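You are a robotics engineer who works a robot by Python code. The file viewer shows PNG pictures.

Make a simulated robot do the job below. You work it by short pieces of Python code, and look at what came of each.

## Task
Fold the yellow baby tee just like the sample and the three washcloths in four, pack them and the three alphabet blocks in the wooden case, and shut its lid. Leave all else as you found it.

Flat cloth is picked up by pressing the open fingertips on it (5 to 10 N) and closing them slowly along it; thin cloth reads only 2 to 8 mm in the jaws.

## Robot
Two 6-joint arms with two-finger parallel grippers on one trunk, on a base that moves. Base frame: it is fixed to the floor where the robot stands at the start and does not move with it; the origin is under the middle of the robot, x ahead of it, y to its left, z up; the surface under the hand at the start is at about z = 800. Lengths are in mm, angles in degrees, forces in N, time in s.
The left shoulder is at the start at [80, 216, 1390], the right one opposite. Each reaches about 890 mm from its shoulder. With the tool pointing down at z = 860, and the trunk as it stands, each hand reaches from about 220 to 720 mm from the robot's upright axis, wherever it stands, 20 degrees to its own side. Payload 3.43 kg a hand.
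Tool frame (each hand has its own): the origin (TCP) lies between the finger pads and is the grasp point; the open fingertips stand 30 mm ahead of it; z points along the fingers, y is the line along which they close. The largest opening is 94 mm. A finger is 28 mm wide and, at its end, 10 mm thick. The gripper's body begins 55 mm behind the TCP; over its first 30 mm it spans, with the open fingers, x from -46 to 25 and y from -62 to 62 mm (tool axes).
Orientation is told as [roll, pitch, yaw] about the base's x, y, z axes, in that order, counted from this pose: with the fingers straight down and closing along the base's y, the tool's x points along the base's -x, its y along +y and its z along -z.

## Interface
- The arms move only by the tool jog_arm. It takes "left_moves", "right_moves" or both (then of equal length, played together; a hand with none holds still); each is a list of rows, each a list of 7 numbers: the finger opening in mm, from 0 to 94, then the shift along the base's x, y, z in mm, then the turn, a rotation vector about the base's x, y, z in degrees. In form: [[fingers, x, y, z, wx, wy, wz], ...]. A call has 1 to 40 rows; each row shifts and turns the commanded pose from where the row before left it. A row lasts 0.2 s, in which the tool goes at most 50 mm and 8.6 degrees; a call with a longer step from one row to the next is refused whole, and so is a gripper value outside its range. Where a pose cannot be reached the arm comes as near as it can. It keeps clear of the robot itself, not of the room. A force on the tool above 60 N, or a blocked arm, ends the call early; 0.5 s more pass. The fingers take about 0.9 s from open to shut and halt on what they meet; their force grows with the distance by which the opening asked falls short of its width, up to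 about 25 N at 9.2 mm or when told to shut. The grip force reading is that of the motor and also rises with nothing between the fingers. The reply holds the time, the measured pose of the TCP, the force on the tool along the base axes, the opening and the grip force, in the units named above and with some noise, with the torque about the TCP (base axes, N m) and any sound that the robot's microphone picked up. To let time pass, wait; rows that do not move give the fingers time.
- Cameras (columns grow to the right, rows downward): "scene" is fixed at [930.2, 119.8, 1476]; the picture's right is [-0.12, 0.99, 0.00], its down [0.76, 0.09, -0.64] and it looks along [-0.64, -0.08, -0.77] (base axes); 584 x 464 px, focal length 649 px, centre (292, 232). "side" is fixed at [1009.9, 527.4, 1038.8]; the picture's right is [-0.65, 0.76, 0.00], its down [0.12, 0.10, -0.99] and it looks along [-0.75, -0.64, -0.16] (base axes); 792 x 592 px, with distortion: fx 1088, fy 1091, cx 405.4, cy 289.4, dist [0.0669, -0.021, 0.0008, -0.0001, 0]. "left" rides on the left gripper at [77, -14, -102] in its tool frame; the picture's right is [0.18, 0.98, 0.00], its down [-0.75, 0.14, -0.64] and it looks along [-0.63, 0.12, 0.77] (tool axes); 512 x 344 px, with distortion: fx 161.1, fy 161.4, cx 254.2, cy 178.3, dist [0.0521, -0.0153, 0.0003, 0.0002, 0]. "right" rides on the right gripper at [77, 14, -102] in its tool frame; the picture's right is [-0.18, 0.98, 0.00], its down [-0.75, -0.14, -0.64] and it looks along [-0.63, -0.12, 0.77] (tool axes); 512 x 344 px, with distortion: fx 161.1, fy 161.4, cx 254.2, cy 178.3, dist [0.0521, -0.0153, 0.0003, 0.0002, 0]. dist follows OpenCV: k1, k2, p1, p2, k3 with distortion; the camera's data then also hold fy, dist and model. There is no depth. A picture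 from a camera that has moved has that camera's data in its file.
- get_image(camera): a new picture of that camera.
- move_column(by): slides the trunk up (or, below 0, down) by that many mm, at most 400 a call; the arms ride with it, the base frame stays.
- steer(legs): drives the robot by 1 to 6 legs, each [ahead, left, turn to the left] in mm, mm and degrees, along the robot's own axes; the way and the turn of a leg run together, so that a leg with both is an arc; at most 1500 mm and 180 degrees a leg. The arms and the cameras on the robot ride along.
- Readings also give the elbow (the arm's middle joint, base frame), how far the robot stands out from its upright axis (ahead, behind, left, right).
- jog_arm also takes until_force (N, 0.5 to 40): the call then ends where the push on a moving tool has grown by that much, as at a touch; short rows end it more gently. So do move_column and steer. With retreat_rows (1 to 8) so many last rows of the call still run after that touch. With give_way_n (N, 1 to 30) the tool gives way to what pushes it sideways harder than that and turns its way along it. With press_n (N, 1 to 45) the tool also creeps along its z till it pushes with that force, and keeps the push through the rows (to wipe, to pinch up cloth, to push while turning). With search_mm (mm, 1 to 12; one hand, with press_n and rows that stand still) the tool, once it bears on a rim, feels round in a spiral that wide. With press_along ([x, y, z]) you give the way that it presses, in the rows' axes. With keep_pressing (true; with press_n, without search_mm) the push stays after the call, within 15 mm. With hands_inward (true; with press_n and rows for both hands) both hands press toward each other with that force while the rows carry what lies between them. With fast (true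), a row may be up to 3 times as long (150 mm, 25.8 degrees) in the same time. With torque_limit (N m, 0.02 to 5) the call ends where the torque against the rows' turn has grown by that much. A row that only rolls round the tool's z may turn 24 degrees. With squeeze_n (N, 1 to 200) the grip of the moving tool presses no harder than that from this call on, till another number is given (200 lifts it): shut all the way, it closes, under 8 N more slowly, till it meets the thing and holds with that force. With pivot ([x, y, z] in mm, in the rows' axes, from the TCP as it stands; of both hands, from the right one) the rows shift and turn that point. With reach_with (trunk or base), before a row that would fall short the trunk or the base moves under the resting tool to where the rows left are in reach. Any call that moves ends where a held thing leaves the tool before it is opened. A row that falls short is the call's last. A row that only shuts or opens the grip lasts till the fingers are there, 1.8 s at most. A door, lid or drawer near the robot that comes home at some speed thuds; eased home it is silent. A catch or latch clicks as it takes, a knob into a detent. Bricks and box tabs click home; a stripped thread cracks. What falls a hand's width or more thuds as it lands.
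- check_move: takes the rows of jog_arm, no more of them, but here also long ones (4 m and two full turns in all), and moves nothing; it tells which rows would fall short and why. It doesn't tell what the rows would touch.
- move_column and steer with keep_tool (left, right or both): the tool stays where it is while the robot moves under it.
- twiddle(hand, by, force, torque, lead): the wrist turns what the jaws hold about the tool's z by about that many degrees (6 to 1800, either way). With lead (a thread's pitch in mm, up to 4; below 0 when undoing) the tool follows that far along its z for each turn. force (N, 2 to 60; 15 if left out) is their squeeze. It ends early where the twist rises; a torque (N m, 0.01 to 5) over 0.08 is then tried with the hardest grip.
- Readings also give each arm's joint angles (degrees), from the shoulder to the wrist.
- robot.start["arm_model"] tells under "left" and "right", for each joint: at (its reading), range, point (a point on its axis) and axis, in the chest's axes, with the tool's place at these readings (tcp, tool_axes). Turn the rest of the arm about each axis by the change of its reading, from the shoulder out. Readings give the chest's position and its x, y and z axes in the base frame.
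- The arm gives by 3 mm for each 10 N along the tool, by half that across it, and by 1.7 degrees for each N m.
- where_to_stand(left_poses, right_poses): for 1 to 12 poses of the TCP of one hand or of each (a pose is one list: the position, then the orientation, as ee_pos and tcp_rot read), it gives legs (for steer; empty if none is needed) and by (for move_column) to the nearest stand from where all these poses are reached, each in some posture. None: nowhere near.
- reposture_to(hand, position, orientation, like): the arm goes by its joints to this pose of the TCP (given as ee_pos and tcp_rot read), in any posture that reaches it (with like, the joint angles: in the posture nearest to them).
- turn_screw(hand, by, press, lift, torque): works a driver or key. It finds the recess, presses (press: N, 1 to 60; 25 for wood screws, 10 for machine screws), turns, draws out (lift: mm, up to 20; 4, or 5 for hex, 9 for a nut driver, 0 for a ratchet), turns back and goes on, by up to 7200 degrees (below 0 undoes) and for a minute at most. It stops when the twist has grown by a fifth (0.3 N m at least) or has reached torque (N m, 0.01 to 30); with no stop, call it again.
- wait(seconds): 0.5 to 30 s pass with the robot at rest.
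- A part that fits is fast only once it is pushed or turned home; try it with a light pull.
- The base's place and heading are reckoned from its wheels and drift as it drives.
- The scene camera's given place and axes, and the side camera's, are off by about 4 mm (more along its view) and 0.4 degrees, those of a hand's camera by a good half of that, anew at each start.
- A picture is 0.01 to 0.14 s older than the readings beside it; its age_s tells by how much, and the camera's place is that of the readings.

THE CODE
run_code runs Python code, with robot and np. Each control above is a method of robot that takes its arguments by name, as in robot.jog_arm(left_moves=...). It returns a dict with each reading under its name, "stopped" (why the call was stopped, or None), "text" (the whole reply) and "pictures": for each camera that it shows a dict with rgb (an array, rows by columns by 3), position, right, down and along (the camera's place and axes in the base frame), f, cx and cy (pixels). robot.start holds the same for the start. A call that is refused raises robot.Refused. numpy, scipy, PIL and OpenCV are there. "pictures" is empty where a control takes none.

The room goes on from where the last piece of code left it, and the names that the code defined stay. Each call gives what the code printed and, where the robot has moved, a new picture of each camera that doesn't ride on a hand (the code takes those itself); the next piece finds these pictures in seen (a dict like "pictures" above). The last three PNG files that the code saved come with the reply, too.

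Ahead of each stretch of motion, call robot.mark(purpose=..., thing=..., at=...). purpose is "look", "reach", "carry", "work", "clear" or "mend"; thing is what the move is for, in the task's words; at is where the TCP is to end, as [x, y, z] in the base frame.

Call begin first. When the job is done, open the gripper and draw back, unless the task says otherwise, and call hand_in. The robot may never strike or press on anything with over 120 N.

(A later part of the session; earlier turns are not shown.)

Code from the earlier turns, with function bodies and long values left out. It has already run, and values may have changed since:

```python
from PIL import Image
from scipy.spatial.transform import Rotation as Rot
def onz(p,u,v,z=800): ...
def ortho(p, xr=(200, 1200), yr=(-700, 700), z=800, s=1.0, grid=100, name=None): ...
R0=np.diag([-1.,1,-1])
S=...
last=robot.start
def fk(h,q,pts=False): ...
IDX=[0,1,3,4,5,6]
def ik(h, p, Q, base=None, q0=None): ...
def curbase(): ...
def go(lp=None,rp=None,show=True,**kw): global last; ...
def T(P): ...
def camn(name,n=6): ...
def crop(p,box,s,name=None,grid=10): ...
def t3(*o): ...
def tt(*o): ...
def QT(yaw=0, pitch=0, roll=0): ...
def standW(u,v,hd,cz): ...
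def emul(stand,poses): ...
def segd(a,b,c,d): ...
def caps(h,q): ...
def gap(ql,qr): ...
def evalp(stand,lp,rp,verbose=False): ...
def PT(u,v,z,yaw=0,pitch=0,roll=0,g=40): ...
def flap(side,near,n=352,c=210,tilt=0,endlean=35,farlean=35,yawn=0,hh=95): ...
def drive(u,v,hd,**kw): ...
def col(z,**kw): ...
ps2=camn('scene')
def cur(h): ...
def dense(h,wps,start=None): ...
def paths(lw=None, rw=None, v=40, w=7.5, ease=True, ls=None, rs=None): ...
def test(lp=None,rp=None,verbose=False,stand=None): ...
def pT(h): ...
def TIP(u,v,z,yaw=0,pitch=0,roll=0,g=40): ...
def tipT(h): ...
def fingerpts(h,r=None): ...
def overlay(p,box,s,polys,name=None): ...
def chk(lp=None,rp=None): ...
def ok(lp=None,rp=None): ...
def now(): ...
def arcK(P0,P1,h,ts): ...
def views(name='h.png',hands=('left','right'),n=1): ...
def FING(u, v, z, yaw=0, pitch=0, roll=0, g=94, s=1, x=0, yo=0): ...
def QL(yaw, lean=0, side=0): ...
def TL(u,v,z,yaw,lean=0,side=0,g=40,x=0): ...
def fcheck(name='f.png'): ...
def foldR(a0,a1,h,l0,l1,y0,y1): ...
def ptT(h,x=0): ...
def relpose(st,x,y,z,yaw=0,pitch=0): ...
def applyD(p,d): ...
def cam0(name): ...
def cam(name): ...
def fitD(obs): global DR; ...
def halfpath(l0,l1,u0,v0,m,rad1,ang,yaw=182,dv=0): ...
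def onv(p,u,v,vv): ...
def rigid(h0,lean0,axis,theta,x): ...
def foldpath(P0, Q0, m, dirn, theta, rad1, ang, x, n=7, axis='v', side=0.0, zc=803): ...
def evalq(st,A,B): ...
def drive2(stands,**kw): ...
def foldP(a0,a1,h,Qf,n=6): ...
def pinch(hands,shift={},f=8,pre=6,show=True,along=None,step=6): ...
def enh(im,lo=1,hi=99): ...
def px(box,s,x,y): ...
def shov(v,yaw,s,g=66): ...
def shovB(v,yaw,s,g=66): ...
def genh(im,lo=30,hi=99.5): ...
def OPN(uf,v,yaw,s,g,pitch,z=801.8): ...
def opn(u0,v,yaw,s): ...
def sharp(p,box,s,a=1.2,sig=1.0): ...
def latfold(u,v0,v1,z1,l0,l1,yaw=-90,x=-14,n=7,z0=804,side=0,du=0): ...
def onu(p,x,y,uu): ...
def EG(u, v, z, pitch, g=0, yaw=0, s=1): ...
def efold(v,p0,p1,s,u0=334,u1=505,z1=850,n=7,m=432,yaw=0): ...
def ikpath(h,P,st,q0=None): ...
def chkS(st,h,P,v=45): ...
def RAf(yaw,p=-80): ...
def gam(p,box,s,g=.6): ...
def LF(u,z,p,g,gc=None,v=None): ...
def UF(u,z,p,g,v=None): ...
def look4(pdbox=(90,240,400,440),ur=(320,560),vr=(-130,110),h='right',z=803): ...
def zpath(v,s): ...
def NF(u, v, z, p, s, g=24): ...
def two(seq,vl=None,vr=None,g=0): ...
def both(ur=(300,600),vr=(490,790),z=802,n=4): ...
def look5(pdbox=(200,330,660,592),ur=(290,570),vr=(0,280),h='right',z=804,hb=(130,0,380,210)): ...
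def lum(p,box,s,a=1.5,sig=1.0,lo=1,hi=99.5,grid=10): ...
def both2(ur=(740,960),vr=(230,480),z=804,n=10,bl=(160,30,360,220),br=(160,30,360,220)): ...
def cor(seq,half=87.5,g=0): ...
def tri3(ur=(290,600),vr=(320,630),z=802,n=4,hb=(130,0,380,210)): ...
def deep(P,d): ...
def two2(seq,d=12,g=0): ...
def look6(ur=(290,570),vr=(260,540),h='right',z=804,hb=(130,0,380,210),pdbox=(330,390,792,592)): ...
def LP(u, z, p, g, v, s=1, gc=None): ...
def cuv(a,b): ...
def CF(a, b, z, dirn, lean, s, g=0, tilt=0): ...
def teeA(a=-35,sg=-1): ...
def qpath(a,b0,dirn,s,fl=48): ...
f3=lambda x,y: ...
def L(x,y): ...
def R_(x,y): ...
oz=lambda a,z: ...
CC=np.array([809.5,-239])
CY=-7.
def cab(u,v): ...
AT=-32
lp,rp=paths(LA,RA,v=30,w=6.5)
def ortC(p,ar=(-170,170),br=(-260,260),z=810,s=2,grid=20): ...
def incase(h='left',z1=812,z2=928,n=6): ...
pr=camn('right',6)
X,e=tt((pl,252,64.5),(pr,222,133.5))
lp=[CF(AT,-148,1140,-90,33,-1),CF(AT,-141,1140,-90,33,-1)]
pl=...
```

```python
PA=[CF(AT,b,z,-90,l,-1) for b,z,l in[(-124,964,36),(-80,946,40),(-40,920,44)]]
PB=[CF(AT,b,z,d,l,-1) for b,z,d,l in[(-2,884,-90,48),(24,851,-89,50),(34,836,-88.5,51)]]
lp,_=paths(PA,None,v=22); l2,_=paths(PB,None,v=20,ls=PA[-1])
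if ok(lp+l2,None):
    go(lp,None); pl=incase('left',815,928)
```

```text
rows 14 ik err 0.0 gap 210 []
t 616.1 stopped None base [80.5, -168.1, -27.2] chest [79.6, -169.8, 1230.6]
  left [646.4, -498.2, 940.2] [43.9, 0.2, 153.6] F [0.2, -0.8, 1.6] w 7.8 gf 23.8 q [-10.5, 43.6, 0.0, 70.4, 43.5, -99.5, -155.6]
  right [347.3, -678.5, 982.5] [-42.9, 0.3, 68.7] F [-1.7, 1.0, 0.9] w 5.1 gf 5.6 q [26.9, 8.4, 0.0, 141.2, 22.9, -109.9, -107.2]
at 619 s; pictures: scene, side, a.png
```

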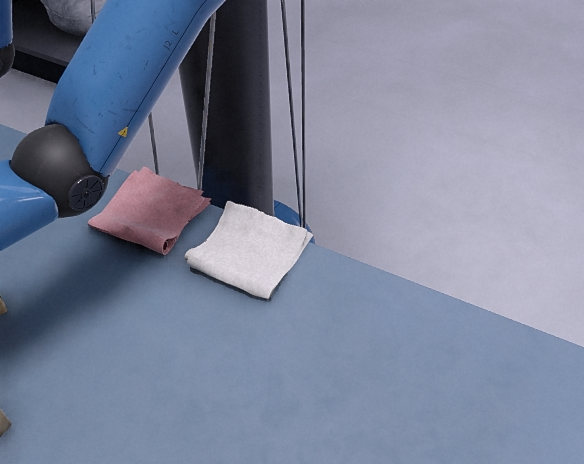

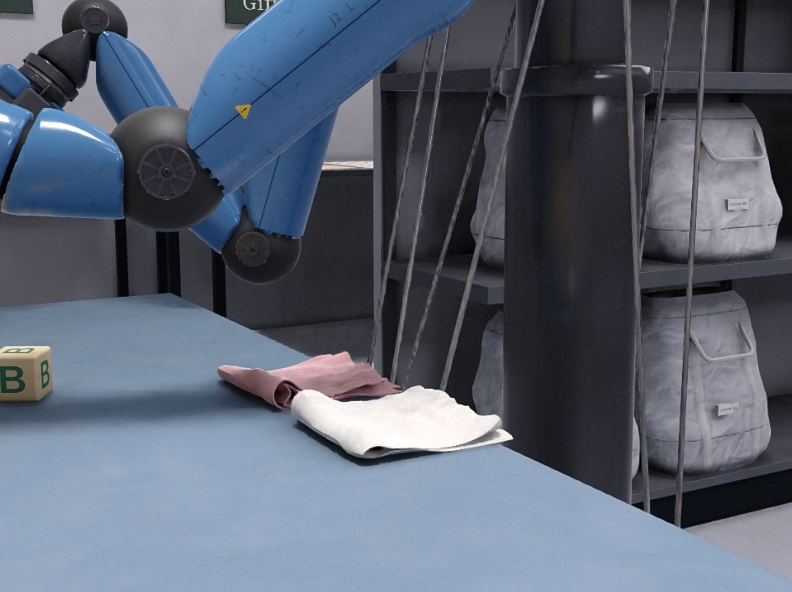

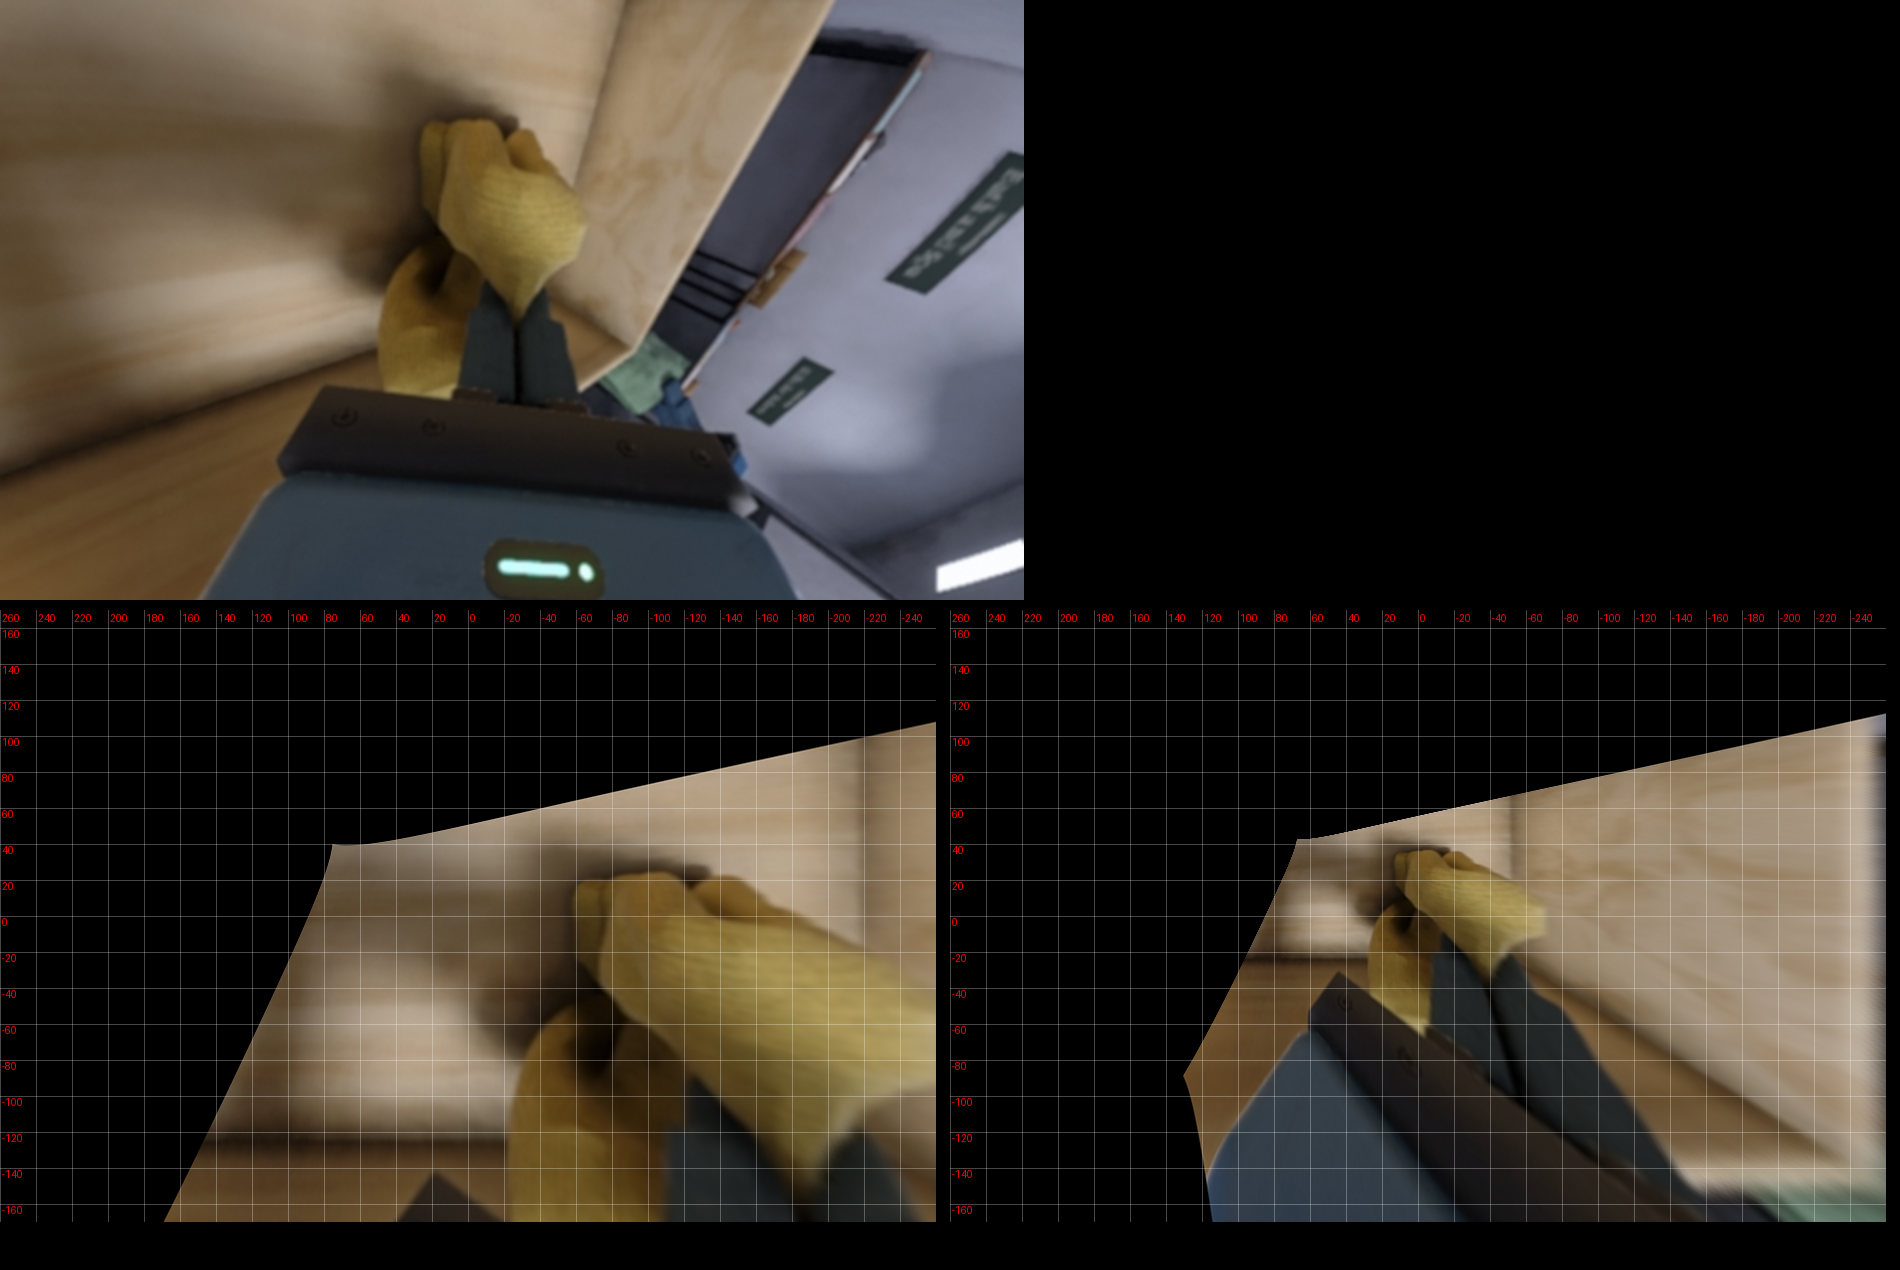

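```python
PB=[CF(AT,b,z,d,l,-1) for b,z,d,l in[(-2,886,-90,48),(22,853,-89,50),(32,838,-88.5,51)]]
l2,_=paths(PB,None,v=20)
if ok(l2,None):
    go(l2,None); pl=incase('left',825,935)
```

```text
rows 7 ik err 0.0 gap 300 []
t 622.0 stopped None base [80.4, -168.4, -27.3] chest [75.2, -171.1, 1231.3]
  left [678.1, -434.2, 862.6] [50.7, 0.9, 155.0] F [0.1, -1.1, 1.4] w 7.8 gf 23.1 q [-1.6, 37.3, 0.0, 63.8, 50.7, -93.6, -169.6]
  right [343.5, -679.8, 982.7] [-43.1, 0.2, 68.6] F [0.3, 1.2, 1.8] w 5.1 gf 5.6 q [26.9, 8.3, 0.0, 141.1, 22.9, -109.7, -107.3]
at 623 s; pictures: scene, side, a.png
```

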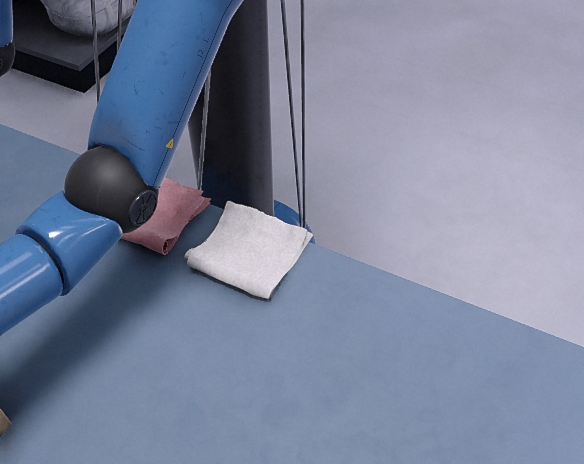

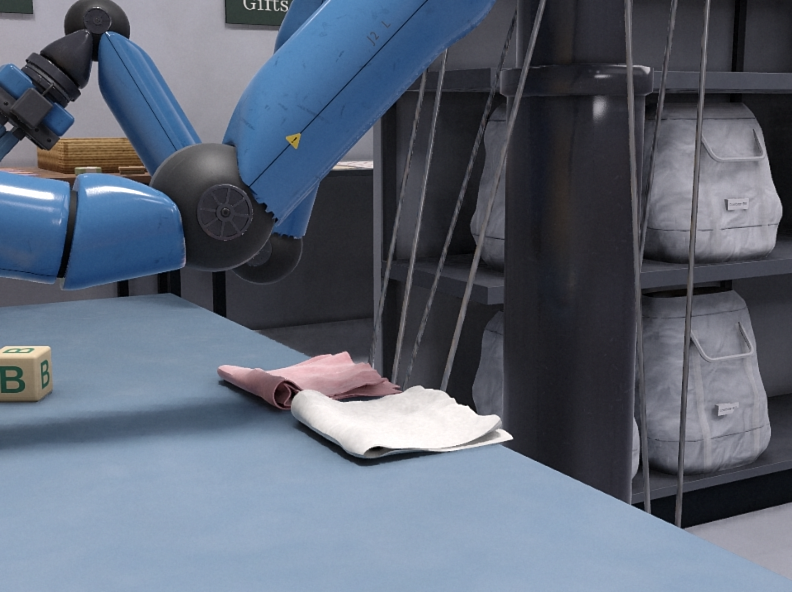

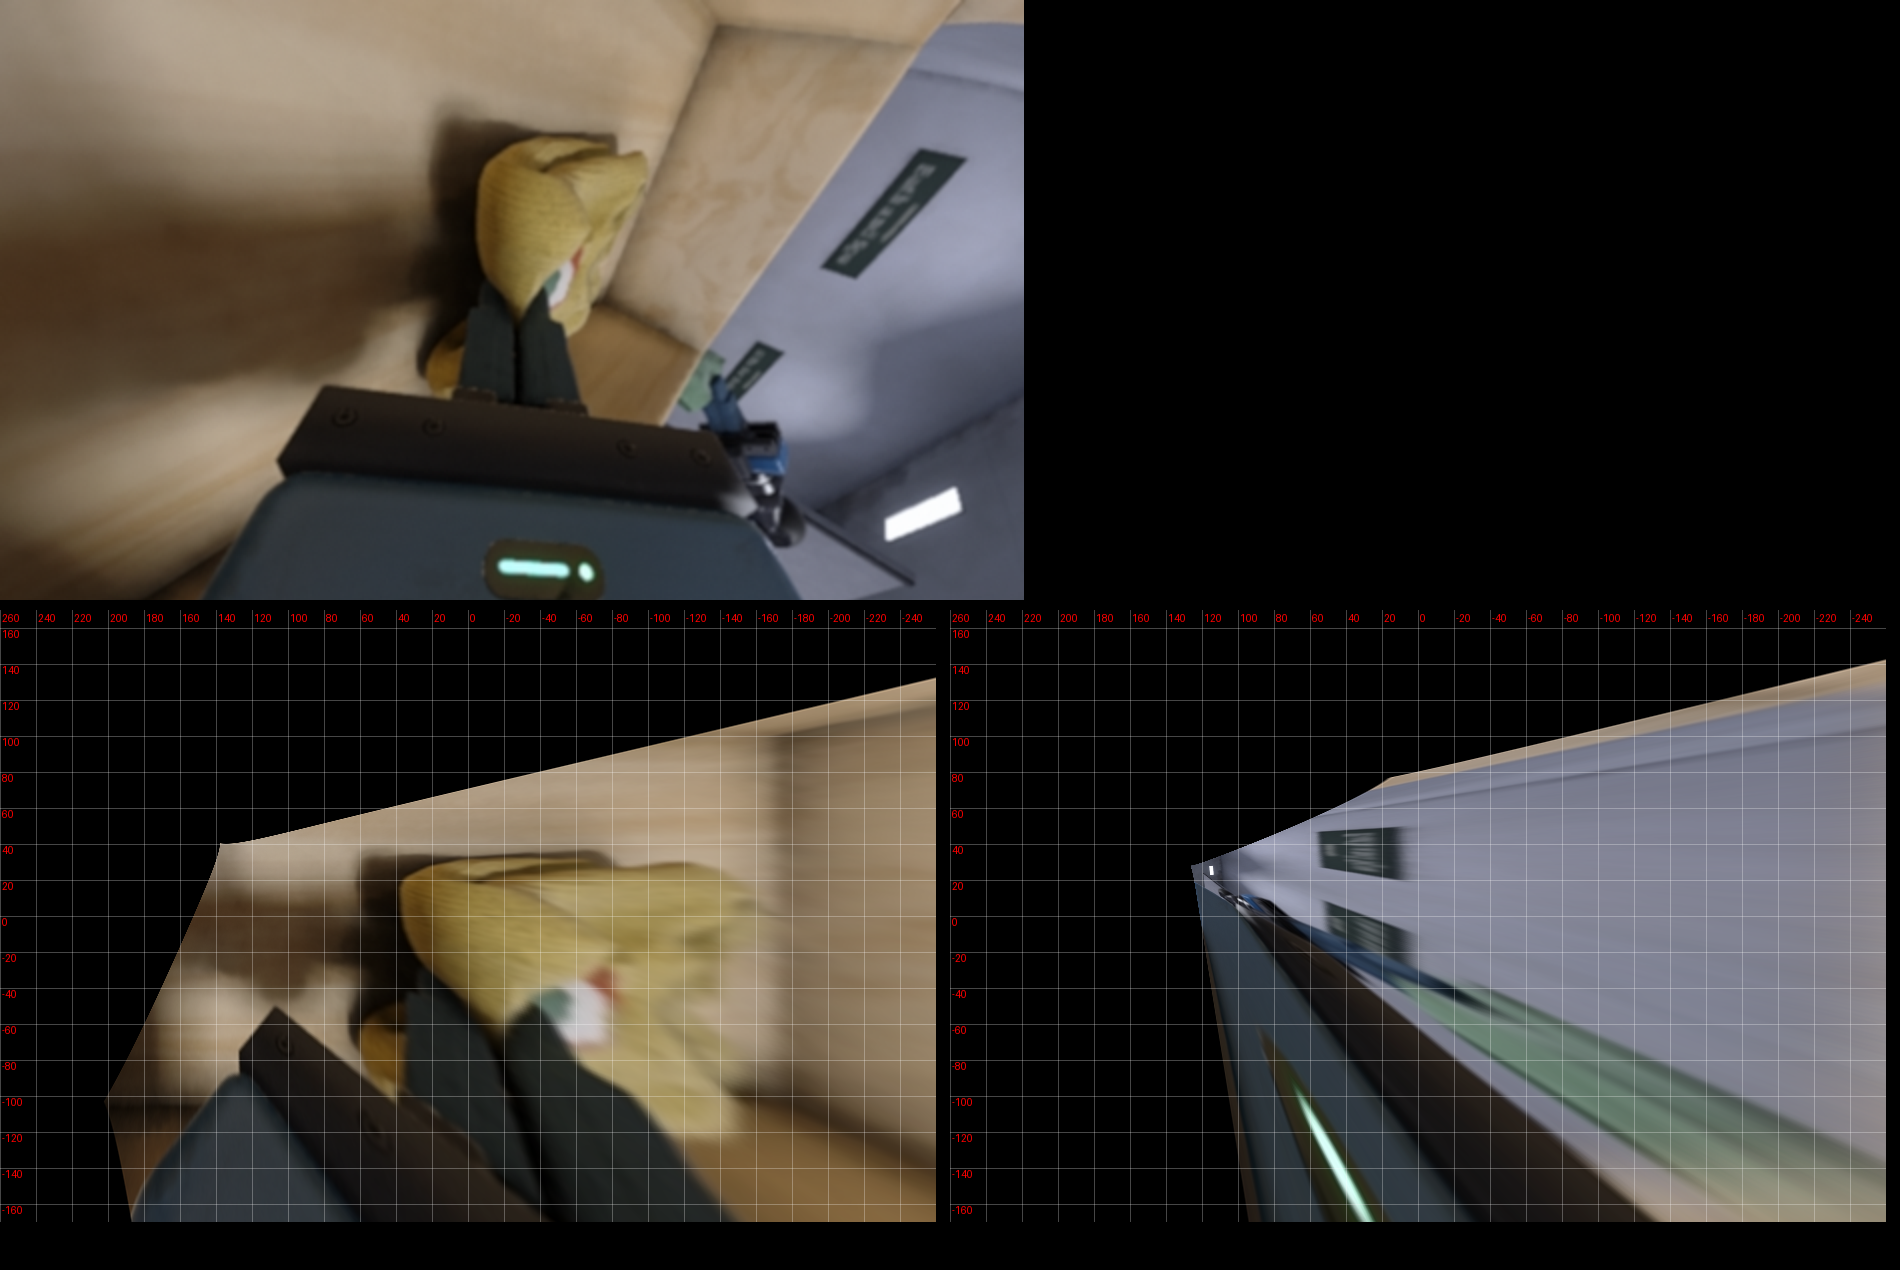

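```python
print(last['text']); print(np.round(PB[-1][0],1), np.round(T(last['left_elbow'])), cab(*T(last['left_elbow'])[:2]))
ps=camn('scene',6); pd=camn('side',4)
im=Image.new('RGB',(1900,1000)); im.paste(crop(ps,(0,270,120,464),5,grid=10),(0,0)); im.paste(crop(GS,(0,270,120,464),5,grid=10) if 'GS' in globals() else crop(ps2,(0,270,120,464),5,grid=10),(610,0)); im.save('a.png')
M=S['left']['R'].as_matrix()@R0; wr=T(np.array(last['left_ee_pos'])-215*M[:,2]); print('wrist',np.round(wr),cab(*wr[:2]))
```

```text
t: 622.0
left_ee_pos: [678.1, -434.2, 862.6]
left_tcp_rot: [50.7, 0.9, 155.0]
left_wrist_force: [0.1, -1.1, 1.4]
left_moment: [0.17, -0.2, 0.11]
left_grip_width: 7.8
left_gripper_force: 23.1
left_joint angles: [-1.6, 37.3, 0.0, 63.8, 50.7, -93.6, -169.6]
left_elbow: [467.0, -135.0, 966.0]
right_ee_pos: [343.5, -679.8, 982.7]
right_tcp_rot: [-43.1, 0.2, 68.6]
right_wrist_force: [0.3, 1.2, 1.8]
right_moment: [0.0, 0.64, -0.32]
right_grip_width: 5.1
right_gripper_force: 5.6
right_joint angles: [26.9, 8.3, 0.0, 141.1, 22.9, -109.7, -107.3]
right_elbow: [103.0, -470.0, 878.0]
left joints allow a turn about the tool's z of: [0.0, -340.0]
the left forearm leant on something, up to 32 N
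trunk travel left (down, up): [-562.0, 278.0]
robot x, y, heading: [80.4, -168.4, -27.3]
stands out: [750.0, 400.0, 380.0, 440.0]
chest position: [75.2, -171.1, 1231.3]
chest axes: [[0.889, -0.458, 0.0027], [0.458, 0.889, 0.0027], [-0.0036, -0.0012, 1.0]]
stops so far: 1
[ 678.8 -431.5  856.9] [485.  29. 966.] [-354.4  226.1]
wrist [798. -17. 999.] [-38.5 218.8]
at 623 s; pictures: a.png
```

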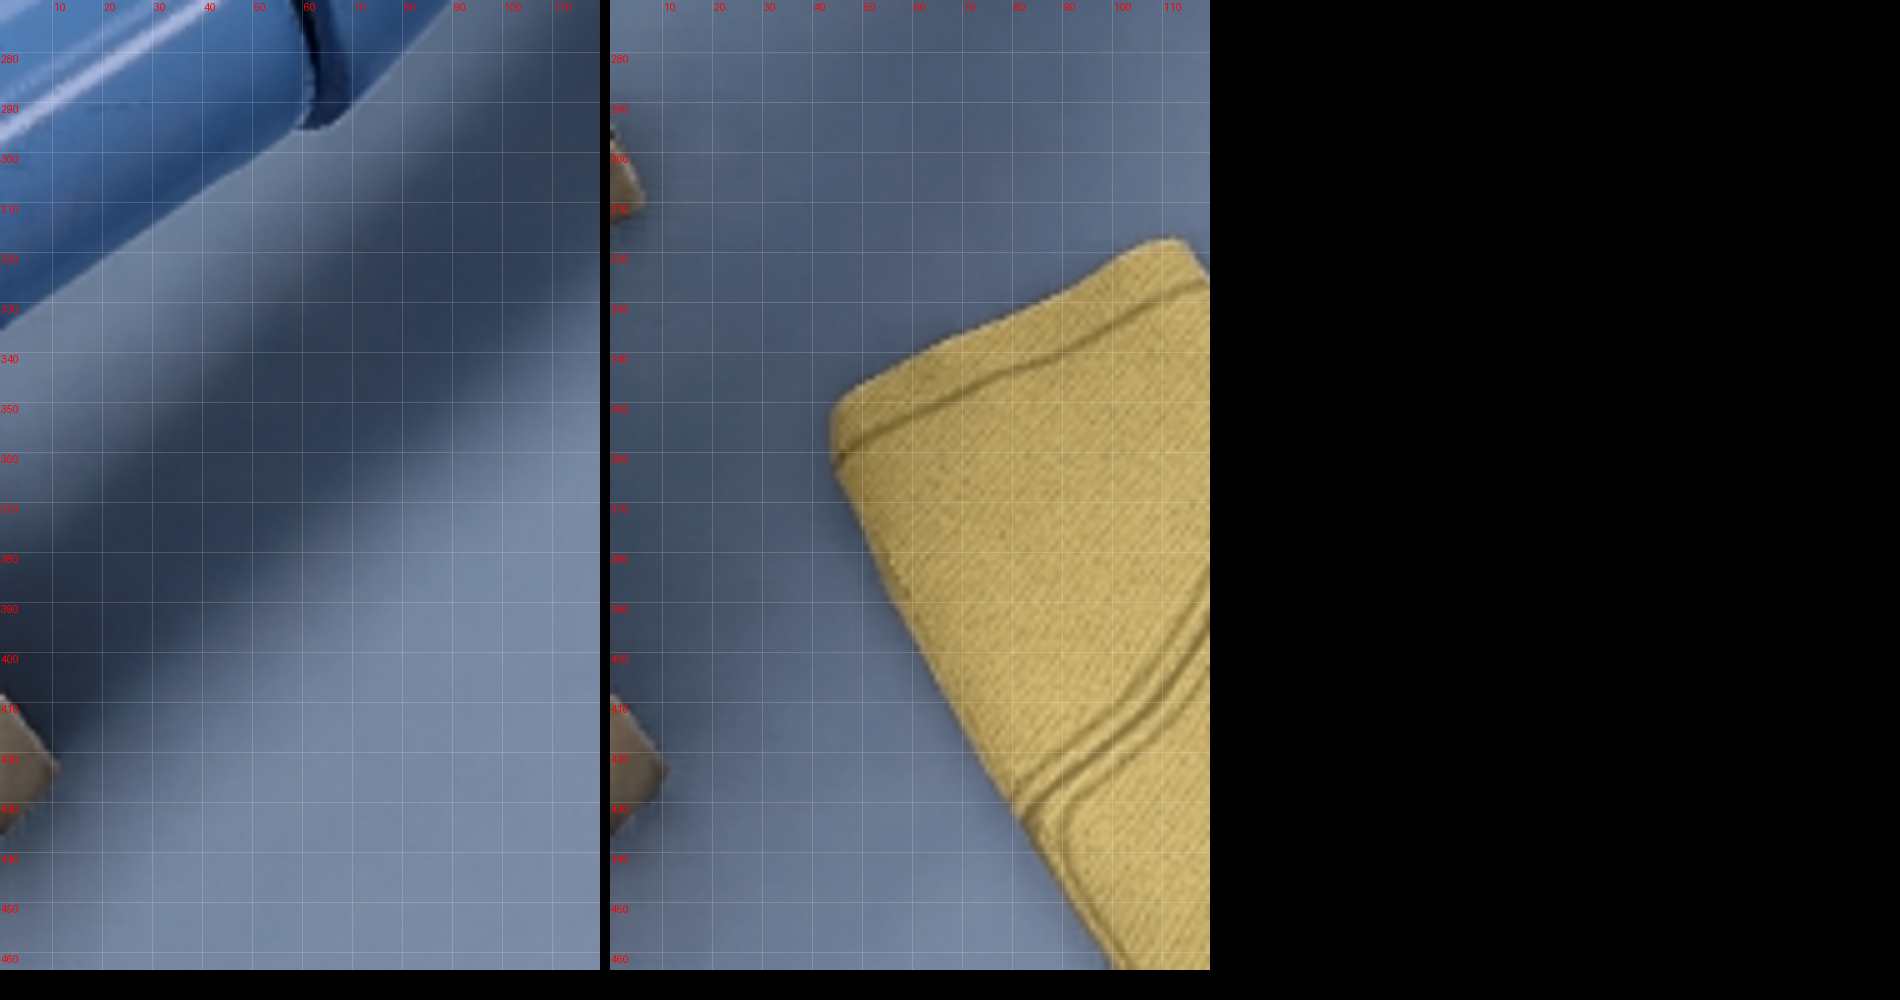

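```python
import inspect
print(now())
print(last['text'])
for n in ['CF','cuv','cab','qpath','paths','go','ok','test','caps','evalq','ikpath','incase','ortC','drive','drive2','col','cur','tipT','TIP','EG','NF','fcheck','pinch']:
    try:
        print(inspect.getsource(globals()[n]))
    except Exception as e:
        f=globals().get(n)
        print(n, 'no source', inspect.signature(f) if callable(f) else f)
```

```text
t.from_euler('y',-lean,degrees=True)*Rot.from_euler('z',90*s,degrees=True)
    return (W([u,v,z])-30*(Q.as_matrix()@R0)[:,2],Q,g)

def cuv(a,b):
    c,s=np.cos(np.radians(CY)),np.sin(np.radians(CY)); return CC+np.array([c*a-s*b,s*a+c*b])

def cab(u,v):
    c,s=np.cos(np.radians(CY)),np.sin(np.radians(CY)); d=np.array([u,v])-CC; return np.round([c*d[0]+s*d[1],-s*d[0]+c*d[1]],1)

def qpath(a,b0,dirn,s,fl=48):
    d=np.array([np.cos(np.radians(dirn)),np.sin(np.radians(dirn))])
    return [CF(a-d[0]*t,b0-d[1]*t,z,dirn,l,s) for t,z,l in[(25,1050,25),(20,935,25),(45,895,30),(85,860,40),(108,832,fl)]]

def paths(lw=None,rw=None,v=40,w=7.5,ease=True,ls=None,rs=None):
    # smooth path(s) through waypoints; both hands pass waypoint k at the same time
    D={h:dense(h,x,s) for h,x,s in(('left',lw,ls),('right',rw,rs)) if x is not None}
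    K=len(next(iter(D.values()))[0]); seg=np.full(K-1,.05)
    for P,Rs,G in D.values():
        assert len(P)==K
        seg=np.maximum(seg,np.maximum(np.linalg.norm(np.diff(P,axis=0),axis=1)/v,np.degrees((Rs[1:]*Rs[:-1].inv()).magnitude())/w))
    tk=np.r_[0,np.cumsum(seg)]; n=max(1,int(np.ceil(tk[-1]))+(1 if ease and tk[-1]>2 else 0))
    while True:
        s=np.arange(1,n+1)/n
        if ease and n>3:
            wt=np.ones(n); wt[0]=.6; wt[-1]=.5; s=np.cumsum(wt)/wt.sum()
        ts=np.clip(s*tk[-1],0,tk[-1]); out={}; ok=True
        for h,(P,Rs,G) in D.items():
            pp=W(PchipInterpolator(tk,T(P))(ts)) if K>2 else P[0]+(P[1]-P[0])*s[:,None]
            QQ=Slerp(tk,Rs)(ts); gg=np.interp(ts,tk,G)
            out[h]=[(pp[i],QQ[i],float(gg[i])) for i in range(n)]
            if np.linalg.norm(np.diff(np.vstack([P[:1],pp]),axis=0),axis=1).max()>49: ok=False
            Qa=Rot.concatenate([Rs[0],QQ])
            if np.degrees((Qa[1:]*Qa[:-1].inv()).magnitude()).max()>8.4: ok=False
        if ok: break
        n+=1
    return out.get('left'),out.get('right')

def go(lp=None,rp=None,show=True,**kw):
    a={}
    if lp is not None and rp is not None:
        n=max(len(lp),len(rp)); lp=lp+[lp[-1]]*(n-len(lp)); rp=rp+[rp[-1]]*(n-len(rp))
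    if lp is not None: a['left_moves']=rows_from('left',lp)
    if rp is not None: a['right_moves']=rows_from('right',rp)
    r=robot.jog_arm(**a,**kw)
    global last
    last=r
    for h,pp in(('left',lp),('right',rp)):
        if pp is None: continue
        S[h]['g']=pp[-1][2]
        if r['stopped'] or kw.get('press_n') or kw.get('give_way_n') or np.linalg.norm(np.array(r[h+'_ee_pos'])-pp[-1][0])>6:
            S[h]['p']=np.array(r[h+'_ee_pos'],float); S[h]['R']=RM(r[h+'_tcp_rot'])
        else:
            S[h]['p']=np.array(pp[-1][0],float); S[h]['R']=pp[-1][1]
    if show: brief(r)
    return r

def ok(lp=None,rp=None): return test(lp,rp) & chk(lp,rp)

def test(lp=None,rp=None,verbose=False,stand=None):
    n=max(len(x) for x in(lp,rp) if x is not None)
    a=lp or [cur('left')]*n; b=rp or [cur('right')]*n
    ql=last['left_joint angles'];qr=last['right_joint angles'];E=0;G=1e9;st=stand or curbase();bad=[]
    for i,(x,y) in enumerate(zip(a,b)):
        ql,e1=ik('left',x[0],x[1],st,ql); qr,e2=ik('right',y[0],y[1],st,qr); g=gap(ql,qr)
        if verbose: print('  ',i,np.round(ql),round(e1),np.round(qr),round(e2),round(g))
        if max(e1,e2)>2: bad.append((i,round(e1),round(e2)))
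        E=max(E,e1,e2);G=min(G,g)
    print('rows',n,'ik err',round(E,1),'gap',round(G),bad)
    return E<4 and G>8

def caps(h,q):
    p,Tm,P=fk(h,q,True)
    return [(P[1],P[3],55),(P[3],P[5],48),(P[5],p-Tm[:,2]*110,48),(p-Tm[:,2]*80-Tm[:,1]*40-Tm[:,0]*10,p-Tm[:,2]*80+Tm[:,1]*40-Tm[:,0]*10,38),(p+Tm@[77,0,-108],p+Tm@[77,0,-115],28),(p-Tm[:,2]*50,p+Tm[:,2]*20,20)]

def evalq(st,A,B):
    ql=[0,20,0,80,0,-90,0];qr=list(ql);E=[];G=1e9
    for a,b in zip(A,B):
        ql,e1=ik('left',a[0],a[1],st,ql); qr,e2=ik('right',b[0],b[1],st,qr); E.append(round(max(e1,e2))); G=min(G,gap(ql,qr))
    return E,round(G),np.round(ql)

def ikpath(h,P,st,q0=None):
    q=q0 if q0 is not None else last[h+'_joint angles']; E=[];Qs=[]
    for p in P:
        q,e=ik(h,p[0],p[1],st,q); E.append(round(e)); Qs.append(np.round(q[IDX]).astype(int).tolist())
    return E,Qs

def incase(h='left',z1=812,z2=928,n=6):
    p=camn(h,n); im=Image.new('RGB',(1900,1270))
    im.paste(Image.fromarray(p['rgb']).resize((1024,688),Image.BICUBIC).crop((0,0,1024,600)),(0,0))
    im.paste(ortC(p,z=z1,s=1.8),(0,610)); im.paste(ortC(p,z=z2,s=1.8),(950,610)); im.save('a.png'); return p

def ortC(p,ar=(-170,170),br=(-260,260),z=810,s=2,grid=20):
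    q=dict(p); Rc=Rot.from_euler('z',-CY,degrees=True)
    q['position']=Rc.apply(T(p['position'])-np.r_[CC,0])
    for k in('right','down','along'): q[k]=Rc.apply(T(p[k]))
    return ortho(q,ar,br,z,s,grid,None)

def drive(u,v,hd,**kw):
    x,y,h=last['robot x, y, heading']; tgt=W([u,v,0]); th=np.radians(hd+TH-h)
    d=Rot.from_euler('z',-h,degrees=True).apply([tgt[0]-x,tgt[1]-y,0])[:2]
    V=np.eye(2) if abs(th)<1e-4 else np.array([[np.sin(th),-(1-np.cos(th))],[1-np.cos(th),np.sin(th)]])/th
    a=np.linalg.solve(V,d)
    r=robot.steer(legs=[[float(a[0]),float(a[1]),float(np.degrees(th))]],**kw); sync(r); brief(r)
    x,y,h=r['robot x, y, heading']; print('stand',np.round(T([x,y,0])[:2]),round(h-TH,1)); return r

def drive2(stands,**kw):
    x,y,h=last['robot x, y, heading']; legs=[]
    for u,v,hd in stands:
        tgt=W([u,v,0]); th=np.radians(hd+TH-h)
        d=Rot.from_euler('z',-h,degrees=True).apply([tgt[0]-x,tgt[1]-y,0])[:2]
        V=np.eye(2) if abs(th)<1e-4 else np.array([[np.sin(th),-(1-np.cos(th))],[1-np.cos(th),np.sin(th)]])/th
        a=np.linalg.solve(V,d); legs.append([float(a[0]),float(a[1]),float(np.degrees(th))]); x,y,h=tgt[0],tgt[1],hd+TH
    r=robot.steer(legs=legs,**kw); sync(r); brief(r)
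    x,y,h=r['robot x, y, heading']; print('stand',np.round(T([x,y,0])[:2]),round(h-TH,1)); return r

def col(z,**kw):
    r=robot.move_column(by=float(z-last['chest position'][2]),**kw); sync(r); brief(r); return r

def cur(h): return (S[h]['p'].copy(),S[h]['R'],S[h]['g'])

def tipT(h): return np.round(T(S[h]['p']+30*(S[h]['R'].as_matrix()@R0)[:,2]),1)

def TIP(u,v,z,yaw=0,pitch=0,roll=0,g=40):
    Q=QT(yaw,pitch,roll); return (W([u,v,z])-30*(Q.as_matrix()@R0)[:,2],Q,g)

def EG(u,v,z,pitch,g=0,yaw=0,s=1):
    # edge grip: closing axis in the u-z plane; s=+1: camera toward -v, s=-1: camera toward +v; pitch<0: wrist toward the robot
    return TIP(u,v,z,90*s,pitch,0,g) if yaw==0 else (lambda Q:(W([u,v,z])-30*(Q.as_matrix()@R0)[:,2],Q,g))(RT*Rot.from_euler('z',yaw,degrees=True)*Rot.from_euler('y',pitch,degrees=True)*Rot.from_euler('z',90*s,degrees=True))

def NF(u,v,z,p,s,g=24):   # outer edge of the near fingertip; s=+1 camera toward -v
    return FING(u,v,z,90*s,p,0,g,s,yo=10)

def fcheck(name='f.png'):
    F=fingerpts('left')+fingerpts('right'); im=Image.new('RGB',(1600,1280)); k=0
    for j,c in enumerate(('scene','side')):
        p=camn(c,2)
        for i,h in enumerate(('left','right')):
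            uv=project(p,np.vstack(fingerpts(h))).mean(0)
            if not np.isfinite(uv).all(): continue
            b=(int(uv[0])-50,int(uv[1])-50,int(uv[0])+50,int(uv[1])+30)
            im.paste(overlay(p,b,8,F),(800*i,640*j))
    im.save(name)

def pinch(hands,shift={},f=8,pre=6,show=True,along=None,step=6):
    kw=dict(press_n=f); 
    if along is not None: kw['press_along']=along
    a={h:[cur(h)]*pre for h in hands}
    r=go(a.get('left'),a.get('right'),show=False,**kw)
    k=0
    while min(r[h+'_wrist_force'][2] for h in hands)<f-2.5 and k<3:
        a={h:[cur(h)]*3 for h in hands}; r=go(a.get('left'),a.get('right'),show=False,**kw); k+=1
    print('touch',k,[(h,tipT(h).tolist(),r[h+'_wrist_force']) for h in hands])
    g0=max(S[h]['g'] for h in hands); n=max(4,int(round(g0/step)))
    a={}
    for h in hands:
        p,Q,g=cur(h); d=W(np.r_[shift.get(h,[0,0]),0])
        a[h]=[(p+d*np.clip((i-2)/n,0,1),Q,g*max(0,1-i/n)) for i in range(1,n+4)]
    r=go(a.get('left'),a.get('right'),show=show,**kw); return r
at 623 s; pictures: none, as the robot has not moved
```

```python
print(last['text'])
print(tipT('left'),cab(*tipT('left')[:2]),S['left']['g'])
```

```text
t: 622.0
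left_ee_pos: [678.1, -434.2, 862.6]
left_tcp_rot: [50.7, 0.9, 155.0]
left_wrist_force: [0.1, -1.1, 1.4]
left_moment: [0.17, -0.2, 0.11]
left_grip_width: 7.8
left_gripper_force: 23.1
left_joint angles: [-1.6, 37.3, 0.0, 63.8, 50.7, -93.6, -169.6]
left_elbow: [467.0, -135.0, 966.0]
right_ee_pos: [343.5, -679.8, 982.7]
right_tcp_rot: [-43.1, 0.2, 68.6]
right_wrist_force: [0.3, 1.2, 1.8]
right_moment: [0.0, 0.64, -0.32]
right_grip_width: 5.1
right_gripper_force: 5.6
right_joint angles: [26.9, 8.3, 0.0, 141.1, 22.9, -109.7, -107.3]
right_elbow: [103.0, -470.0, 878.0]
left joints allow a turn about the tool's z of: [0.0, -340.0]
the left forearm leant on something, up to 32 N
trunk travel left (down, up): [-562.0, 278.0]
robot x, y, heading: [80.4, -168.4, -27.3]
stands out: [750.0, 400.0, 380.0, 440.0]
chest position: [75.2, -171.1, 1231.3]
chest axes: [[0.889, -0.458, 0.0027], [0.458, 0.889, 0.0027], [-0.0036, -0.0012, 1.0]]
stops so far: 1
[ 782.2 -206.1  843.6] [-31.1  29.3] 0.0
at 623 s; pictures: none, as the robot has not moved
```

```python
def toC(P):
    P=np.atleast_2d(T(P)); c,s=np.cos(np.radians(CY)),np.sin(np.radians(CY)); d=P[:,:2]-CC
    return np.c_[c*d[:,0]+s*d[:,1],-s*d[:,0]+c*d[:,1],P[:,2]]
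def boxd(P,lo,hi):
    d=np.maximum(np.maximum(np.array(lo)-P,P-np.array(hi)),0); return np.linalg.norm(d,axis=1)
LIDANG=104.
def roomd(Pc):
    D={'front':boxd(Pc,(-131.5,-229.5,800),(-122,229.5,935)),'back':boxd(Pc,(122,-229.5,800),(131.5,229.5,935)),
       'lwall':boxd(Pc,(-131.5,221,800),(131.5,229.5,935)),'rwall':boxd(Pc,(-131.5,-229.5,800),(131.5,-221,935))}
    an=np.radians(LIDANG); e=np.array([-np.cos(an),0,np.sin(an)]); n=np.array([-np.sin(an),0,-np.cos(an)])
    d=Pc-np.array([132,0,937]); L=np.c_[d@e,d[:,1],d@n]
    D['lid']=boxd(L,(0,-233,-8),(262,233,2))
    return D
def parts(h,q,st,g=30):
    p,Tm,P=fk(h,q,True); B=Rot.from_euler('z',st[2],degrees=True).as_matrix(); o=np.array([st[0],st[1],st[3]])
    ln=lambda a,b,n=14:np.linspace(a,b,n)
    sy=-14 if h=='left' else 14
    C={'upper':(ln(P[1],P[3]),55),'fore':(ln(P[3],P[5],25),52),'wrist':(ln(P[5],p-Tm[:,2]*110),48),
       'body':(np.array([p+Tm@[x,y,z] for x in(-46,-10,25) for y in(-62,-30,0,30,62) for z in(-55,-70,-85)]),0),
       'cam':(np.array([p+Tm@[77,sy,-108]]),28),
       'fing':(np.array([p+Tm@[x,s*(g/2+t),z] for x in(-14,14) for s in(-1,1) for z,t in((30,10),(0,14),(-30,20),(-55,24))]),0)}
    return {k:((B@v.T).T+o,r) for k,(v,r) in C.items()}
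def room(h,P,st=None,q0=None,verbose=False):
    st=st or curbase(); q=q0 if q0 is not None else last[h+'_joint angles']; out=[]
    for x in P:
        q,e=ik(h,x[0],x[1],st,q); best=(1e9,)
        for k,(pts,r) in parts(h,q,st,x[2]).items():
            for w,d in roomd(toC(pts)).items():
                m=d.min()-r
                if m<best[0]: best=(round(m),k,w)
            Tp=T(pts); on=Tp[:,0]>335-r
            if k!='fing' and on.any():
                m=(Tp[on,2]-r-800.5).min()
                if m<best[0]: best=(round(m),k,'table')
        out.append((round(e),)+best)
        if verbose: print(np.round(q[IDX]).astype(int),out[-1])
    return out
print(room('left',[cur('left')],verbose=True))
for l in(48,45,42,38,30):
    room('left',[CF(-32,32,840,-88.5,l,-1)],verbose=True)
p=camn('left',4); Image.fromarray(p['rgb']).resize((1024,688),Image.BICUBIC).save('a.png')
p=camn('scene',4); Image.fromarray(p['rgb']).resize((1168,928),Image.BICUBIC).save('b.png')
```

```text
[  -2   37   64   51  -94 -170] (0, -2, 'fore', 'front')
[(0, -2, 'fore', 'front')]
[  -2   38   64   48  -95 -168] (0, 2, 'fore', 'front')
[  -3   38   65   45  -96 -167] (0, 8, 'fore', 'front')
[  -4   39   66   42  -97 -166] (0, 14, 'fore', 'front')
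[  -5   39   67   38  -98 -165] (0, 22, 'fore', 'front')
[  -8   41   67   30 -101 -162] (0, 35, 'fore', 'front')
at 623 s; pictures: a.png, b.png
```

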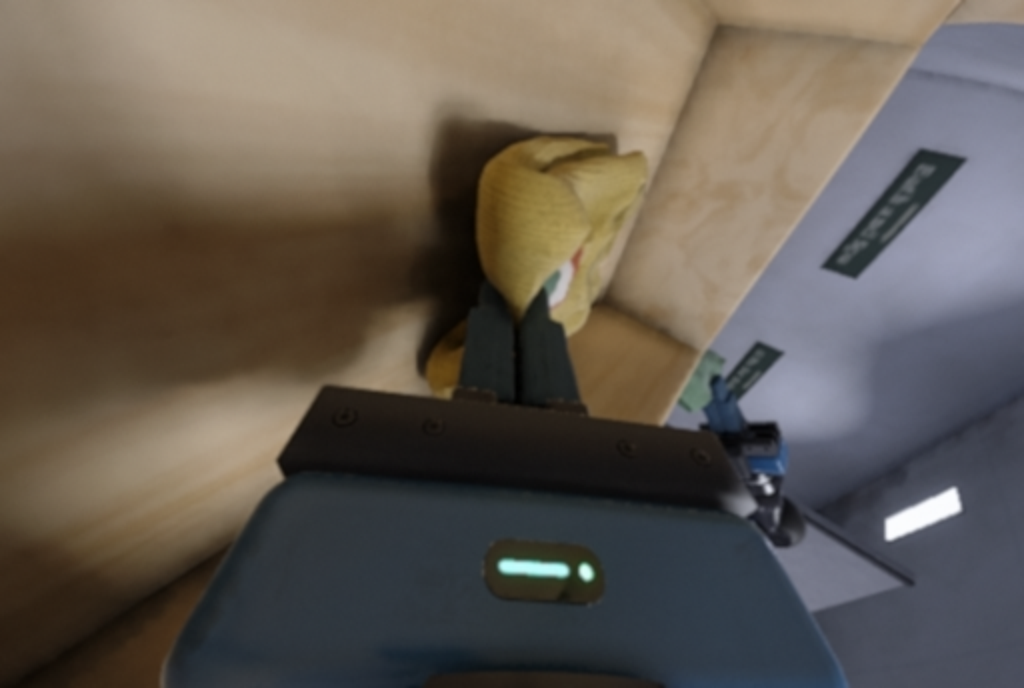

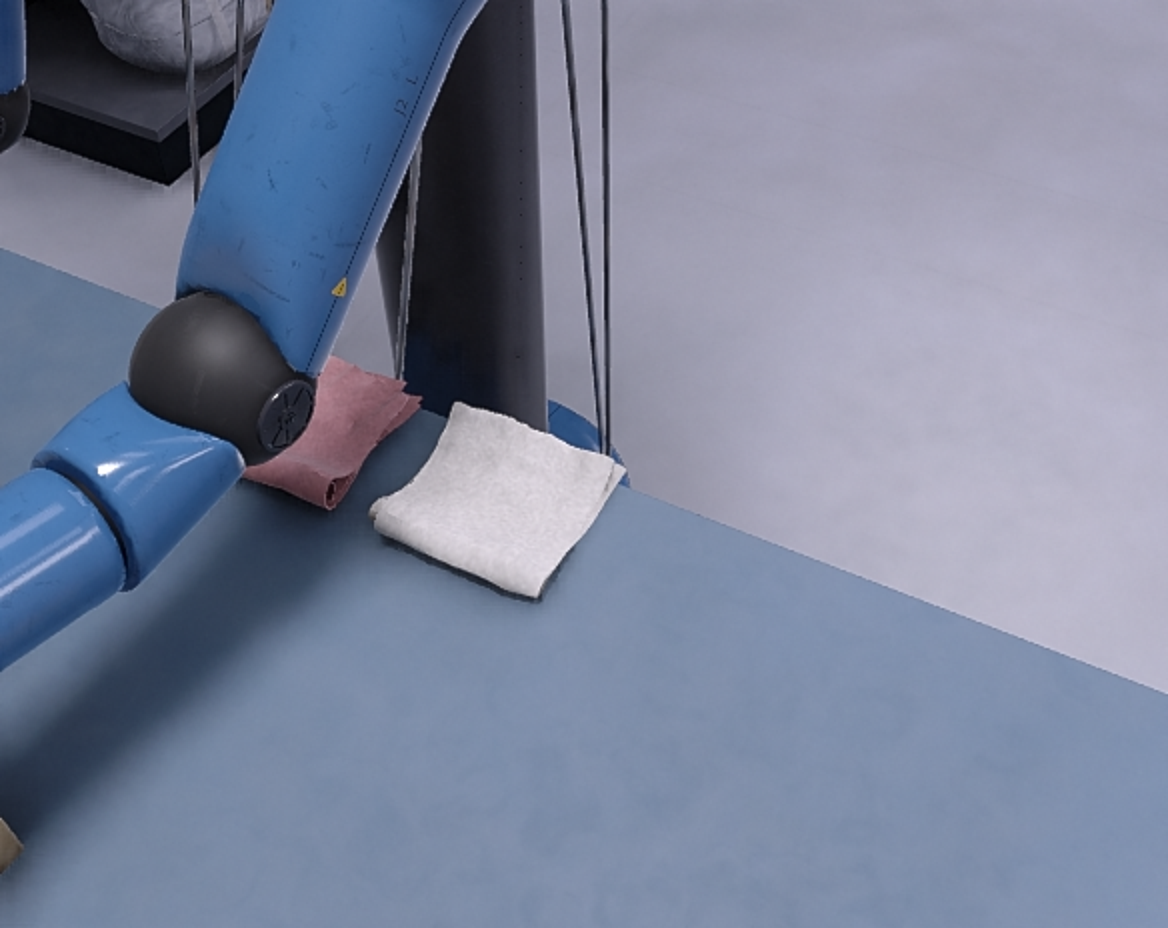

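```python
wp=[CF(-32,32,839,-88.5,44,-1,g=0),CF(-32,33,838,-88.5,42,-1,g=28),CF(-32,62,836,-88.5,41,-1,g=30),CF(-32,98,846,-88.5,38,-1,g=30),CF(-30,112,905,-88.5,30,-1,g=30),CF(-25,95,985,-88.5,22,-1,g=30)]
lp1,_=paths(wp[:2],None,v=15,w=3,ease=False)
print(len(lp1)); print(room('left',wp))
lp=[wp[0],wp[0][:2]+(10,),wp[1][:2]+(20,),wp[1],wp[1],CF(-32,42,837,-88.5,42,-1,g=30),CF(-32,55,836,-88.5,41,-1,g=30),CF(-32,70,837,-88.5,40,-1,g=30),CF(-32,86,841,-88.5,39,-1,g=30),CF(-32,102,852,-88.5,37,-1,g=30),CF(-31,112,880,-88.5,33,-1,g=30),CF(-30,112,915,-88.5,29,-1,g=30),CF(-28,106,952,-88.5,25,-1,g=30),CF(-25,98,980,-88.5,22,-1,g=30)]
print(room('left',lp))
if ok(lp):
    robot.mark(purpose='clear',thing='yellow baby tee',at=lp[-1][0].tolist())
    r=go(lp); print('leant' in r['text'])
    incase('left')
```

```text
3
[(0, 9, 'fore', 'front'), (0, 13, 'fore', 'front'), (0, 7, 'wrist', 'lwall'), (0, -6, 'wrist', 'lwall'), (0, 18, 'body', 'lwall'), (35, 67, 'cam', 'lid')]
[(0, 9, 'fore', 'front'), (0, 9, 'fore', 'front'), (0, 13, 'fore', 'front'), (0, 13, 'fore', 'front'), (0, 13, 'fore', 'front'), (0, 12, 'fore', 'front'), (0, 12, 'wrist', 'lwall'), (0, 5, 'wrist', 'lwall'), (0, -2, 'wrist', 'lwall'), (0, -3, 'wrist', 'lwall'), (0, 2, 'body', 'lwall'), (0, 28, 'body', 'lwall'), (19, 62, 'body', 'lwall'), (33, 67, 'cam', 'lid')]
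rows 14 ik err 33.1 gap 321 [(12, 19, 0), (13, 33, 0)]
left hand would fall short: row 13, 14 (row 13: joint 5 at its end (1 is at the shoulder); short by 30.0 mm and 3.0 degrees; the last pose is in reach with the trunk moved by 100.0 mm; with reach_with the robot looks for a place from which the rows are in reach)
at 623 s; pictures: scene, side
```

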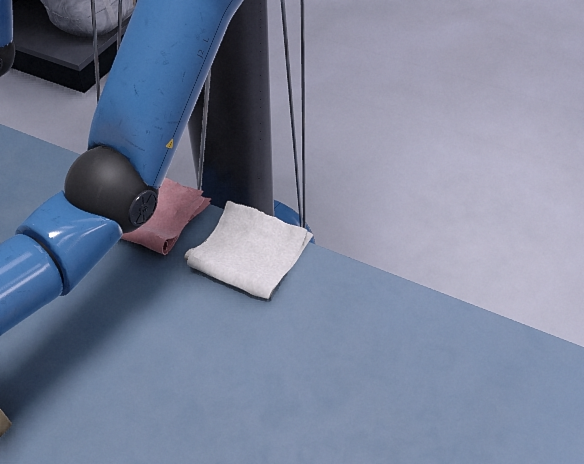

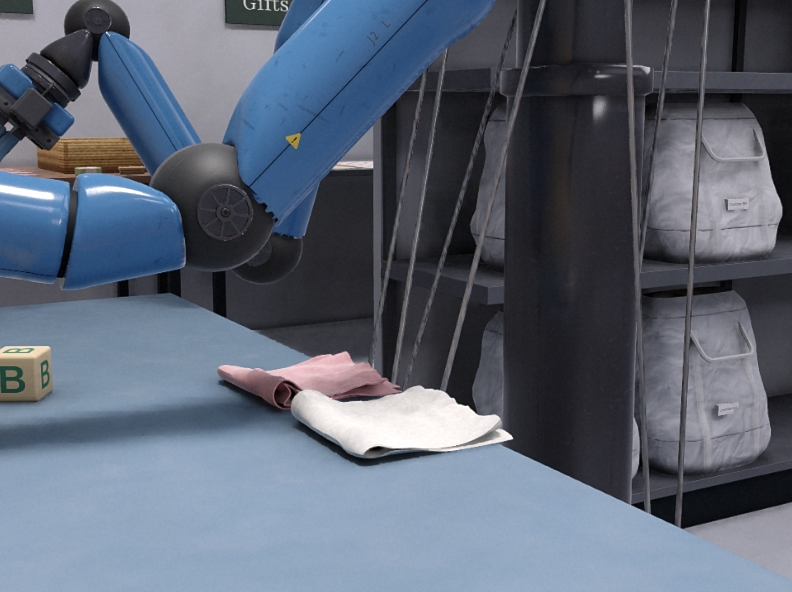

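```python
lp=[wp[0],wp[0][:2]+(10,),wp[1][:2]+(20,),wp[1],wp[1],CF(-32,42,837,-88.5,41,-1,g=30),CF(-32,55,836,-88.5,39,-1,g=30),CF(-32,69,836,-88.5,36,-1,g=30),CF(-32,83,840,-88.5,32,-1,g=30),CF(-32,95,853,-88.5,27,-1,g=30),CF(-32,101,880,-88.5,23,-1,g=30,tilt=3),CF(-32,102,915,-88.5,19,-1,g=30,tilt=9),CF(-34,98,952,-88.5,15,-1,g=30,tilt=15),CF(-36,94,978,-88.5,12,-1,g=30,tilt=19)]
room('left',lp,verbose=True)
good=ok(lp)
if good and min(x[1] for x in room('left',lp))>=8:
    robot.mark(purpose='clear',thing='yellow baby tee',at=lp[-1][0].tolist())
    r=go(lp); print([l for l in r['text'].split('\n') if 'leant' in l])
    incase('left')
```

```text
[  -3   38   65   44  -96 -167] (0, 9, 'fore', 'front')
[  -3   38   65   44  -96 -167] (0, 9, 'fore', 'front')
[  -4   39   66   42  -97 -166] (0, 13, 'fore', 'front')
[  -4   39   66   42  -97 -166] (0, 13, 'fore', 'front')
[  -4   39   66   42  -97 -166] (0, 13, 'fore', 'front')
[  -3   39   66   41  -97 -167] (0, 14, 'fore', 'front')
[  -2   39   67   39  -99 -167] (0, 17, 'fore', 'front')
[  -2   39   67   37 -101 -167] (0, 17, 'wrist', 'lwall')
[  -2   39   69   33 -103 -167] (0, 19, 'wrist', 'lwall')
[  -2   40   71   28 -107 -166] (0, 18, 'body', 'lwall')
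[  -3   41   77   24 -111 -165] (0, 27, 'body', 'lwall')
[  -5   40   86   20 -113 -164] (0, 46, 'body', 'front')
[  -8   40   93   14 -115 -164] (3, 71, 'body', 'front')
[ -10   40   97    9 -115 -164] (9, 84, 'fing', 'front')
rows 14 ik err 9.4 gap 318 [(12, 3, 0), (13, 9, 0)]
left hand would fall short: row 14 (row 14: joint 5 at its end (1 is at the shoulder); short by 28.0 mm and 5.0 degrees; the last pose is in reach with the trunk moved by 50.0 mm; with reach_with the robot looks for a place from which the rows are in reach)
at 623 s; pictures: scene, side
```

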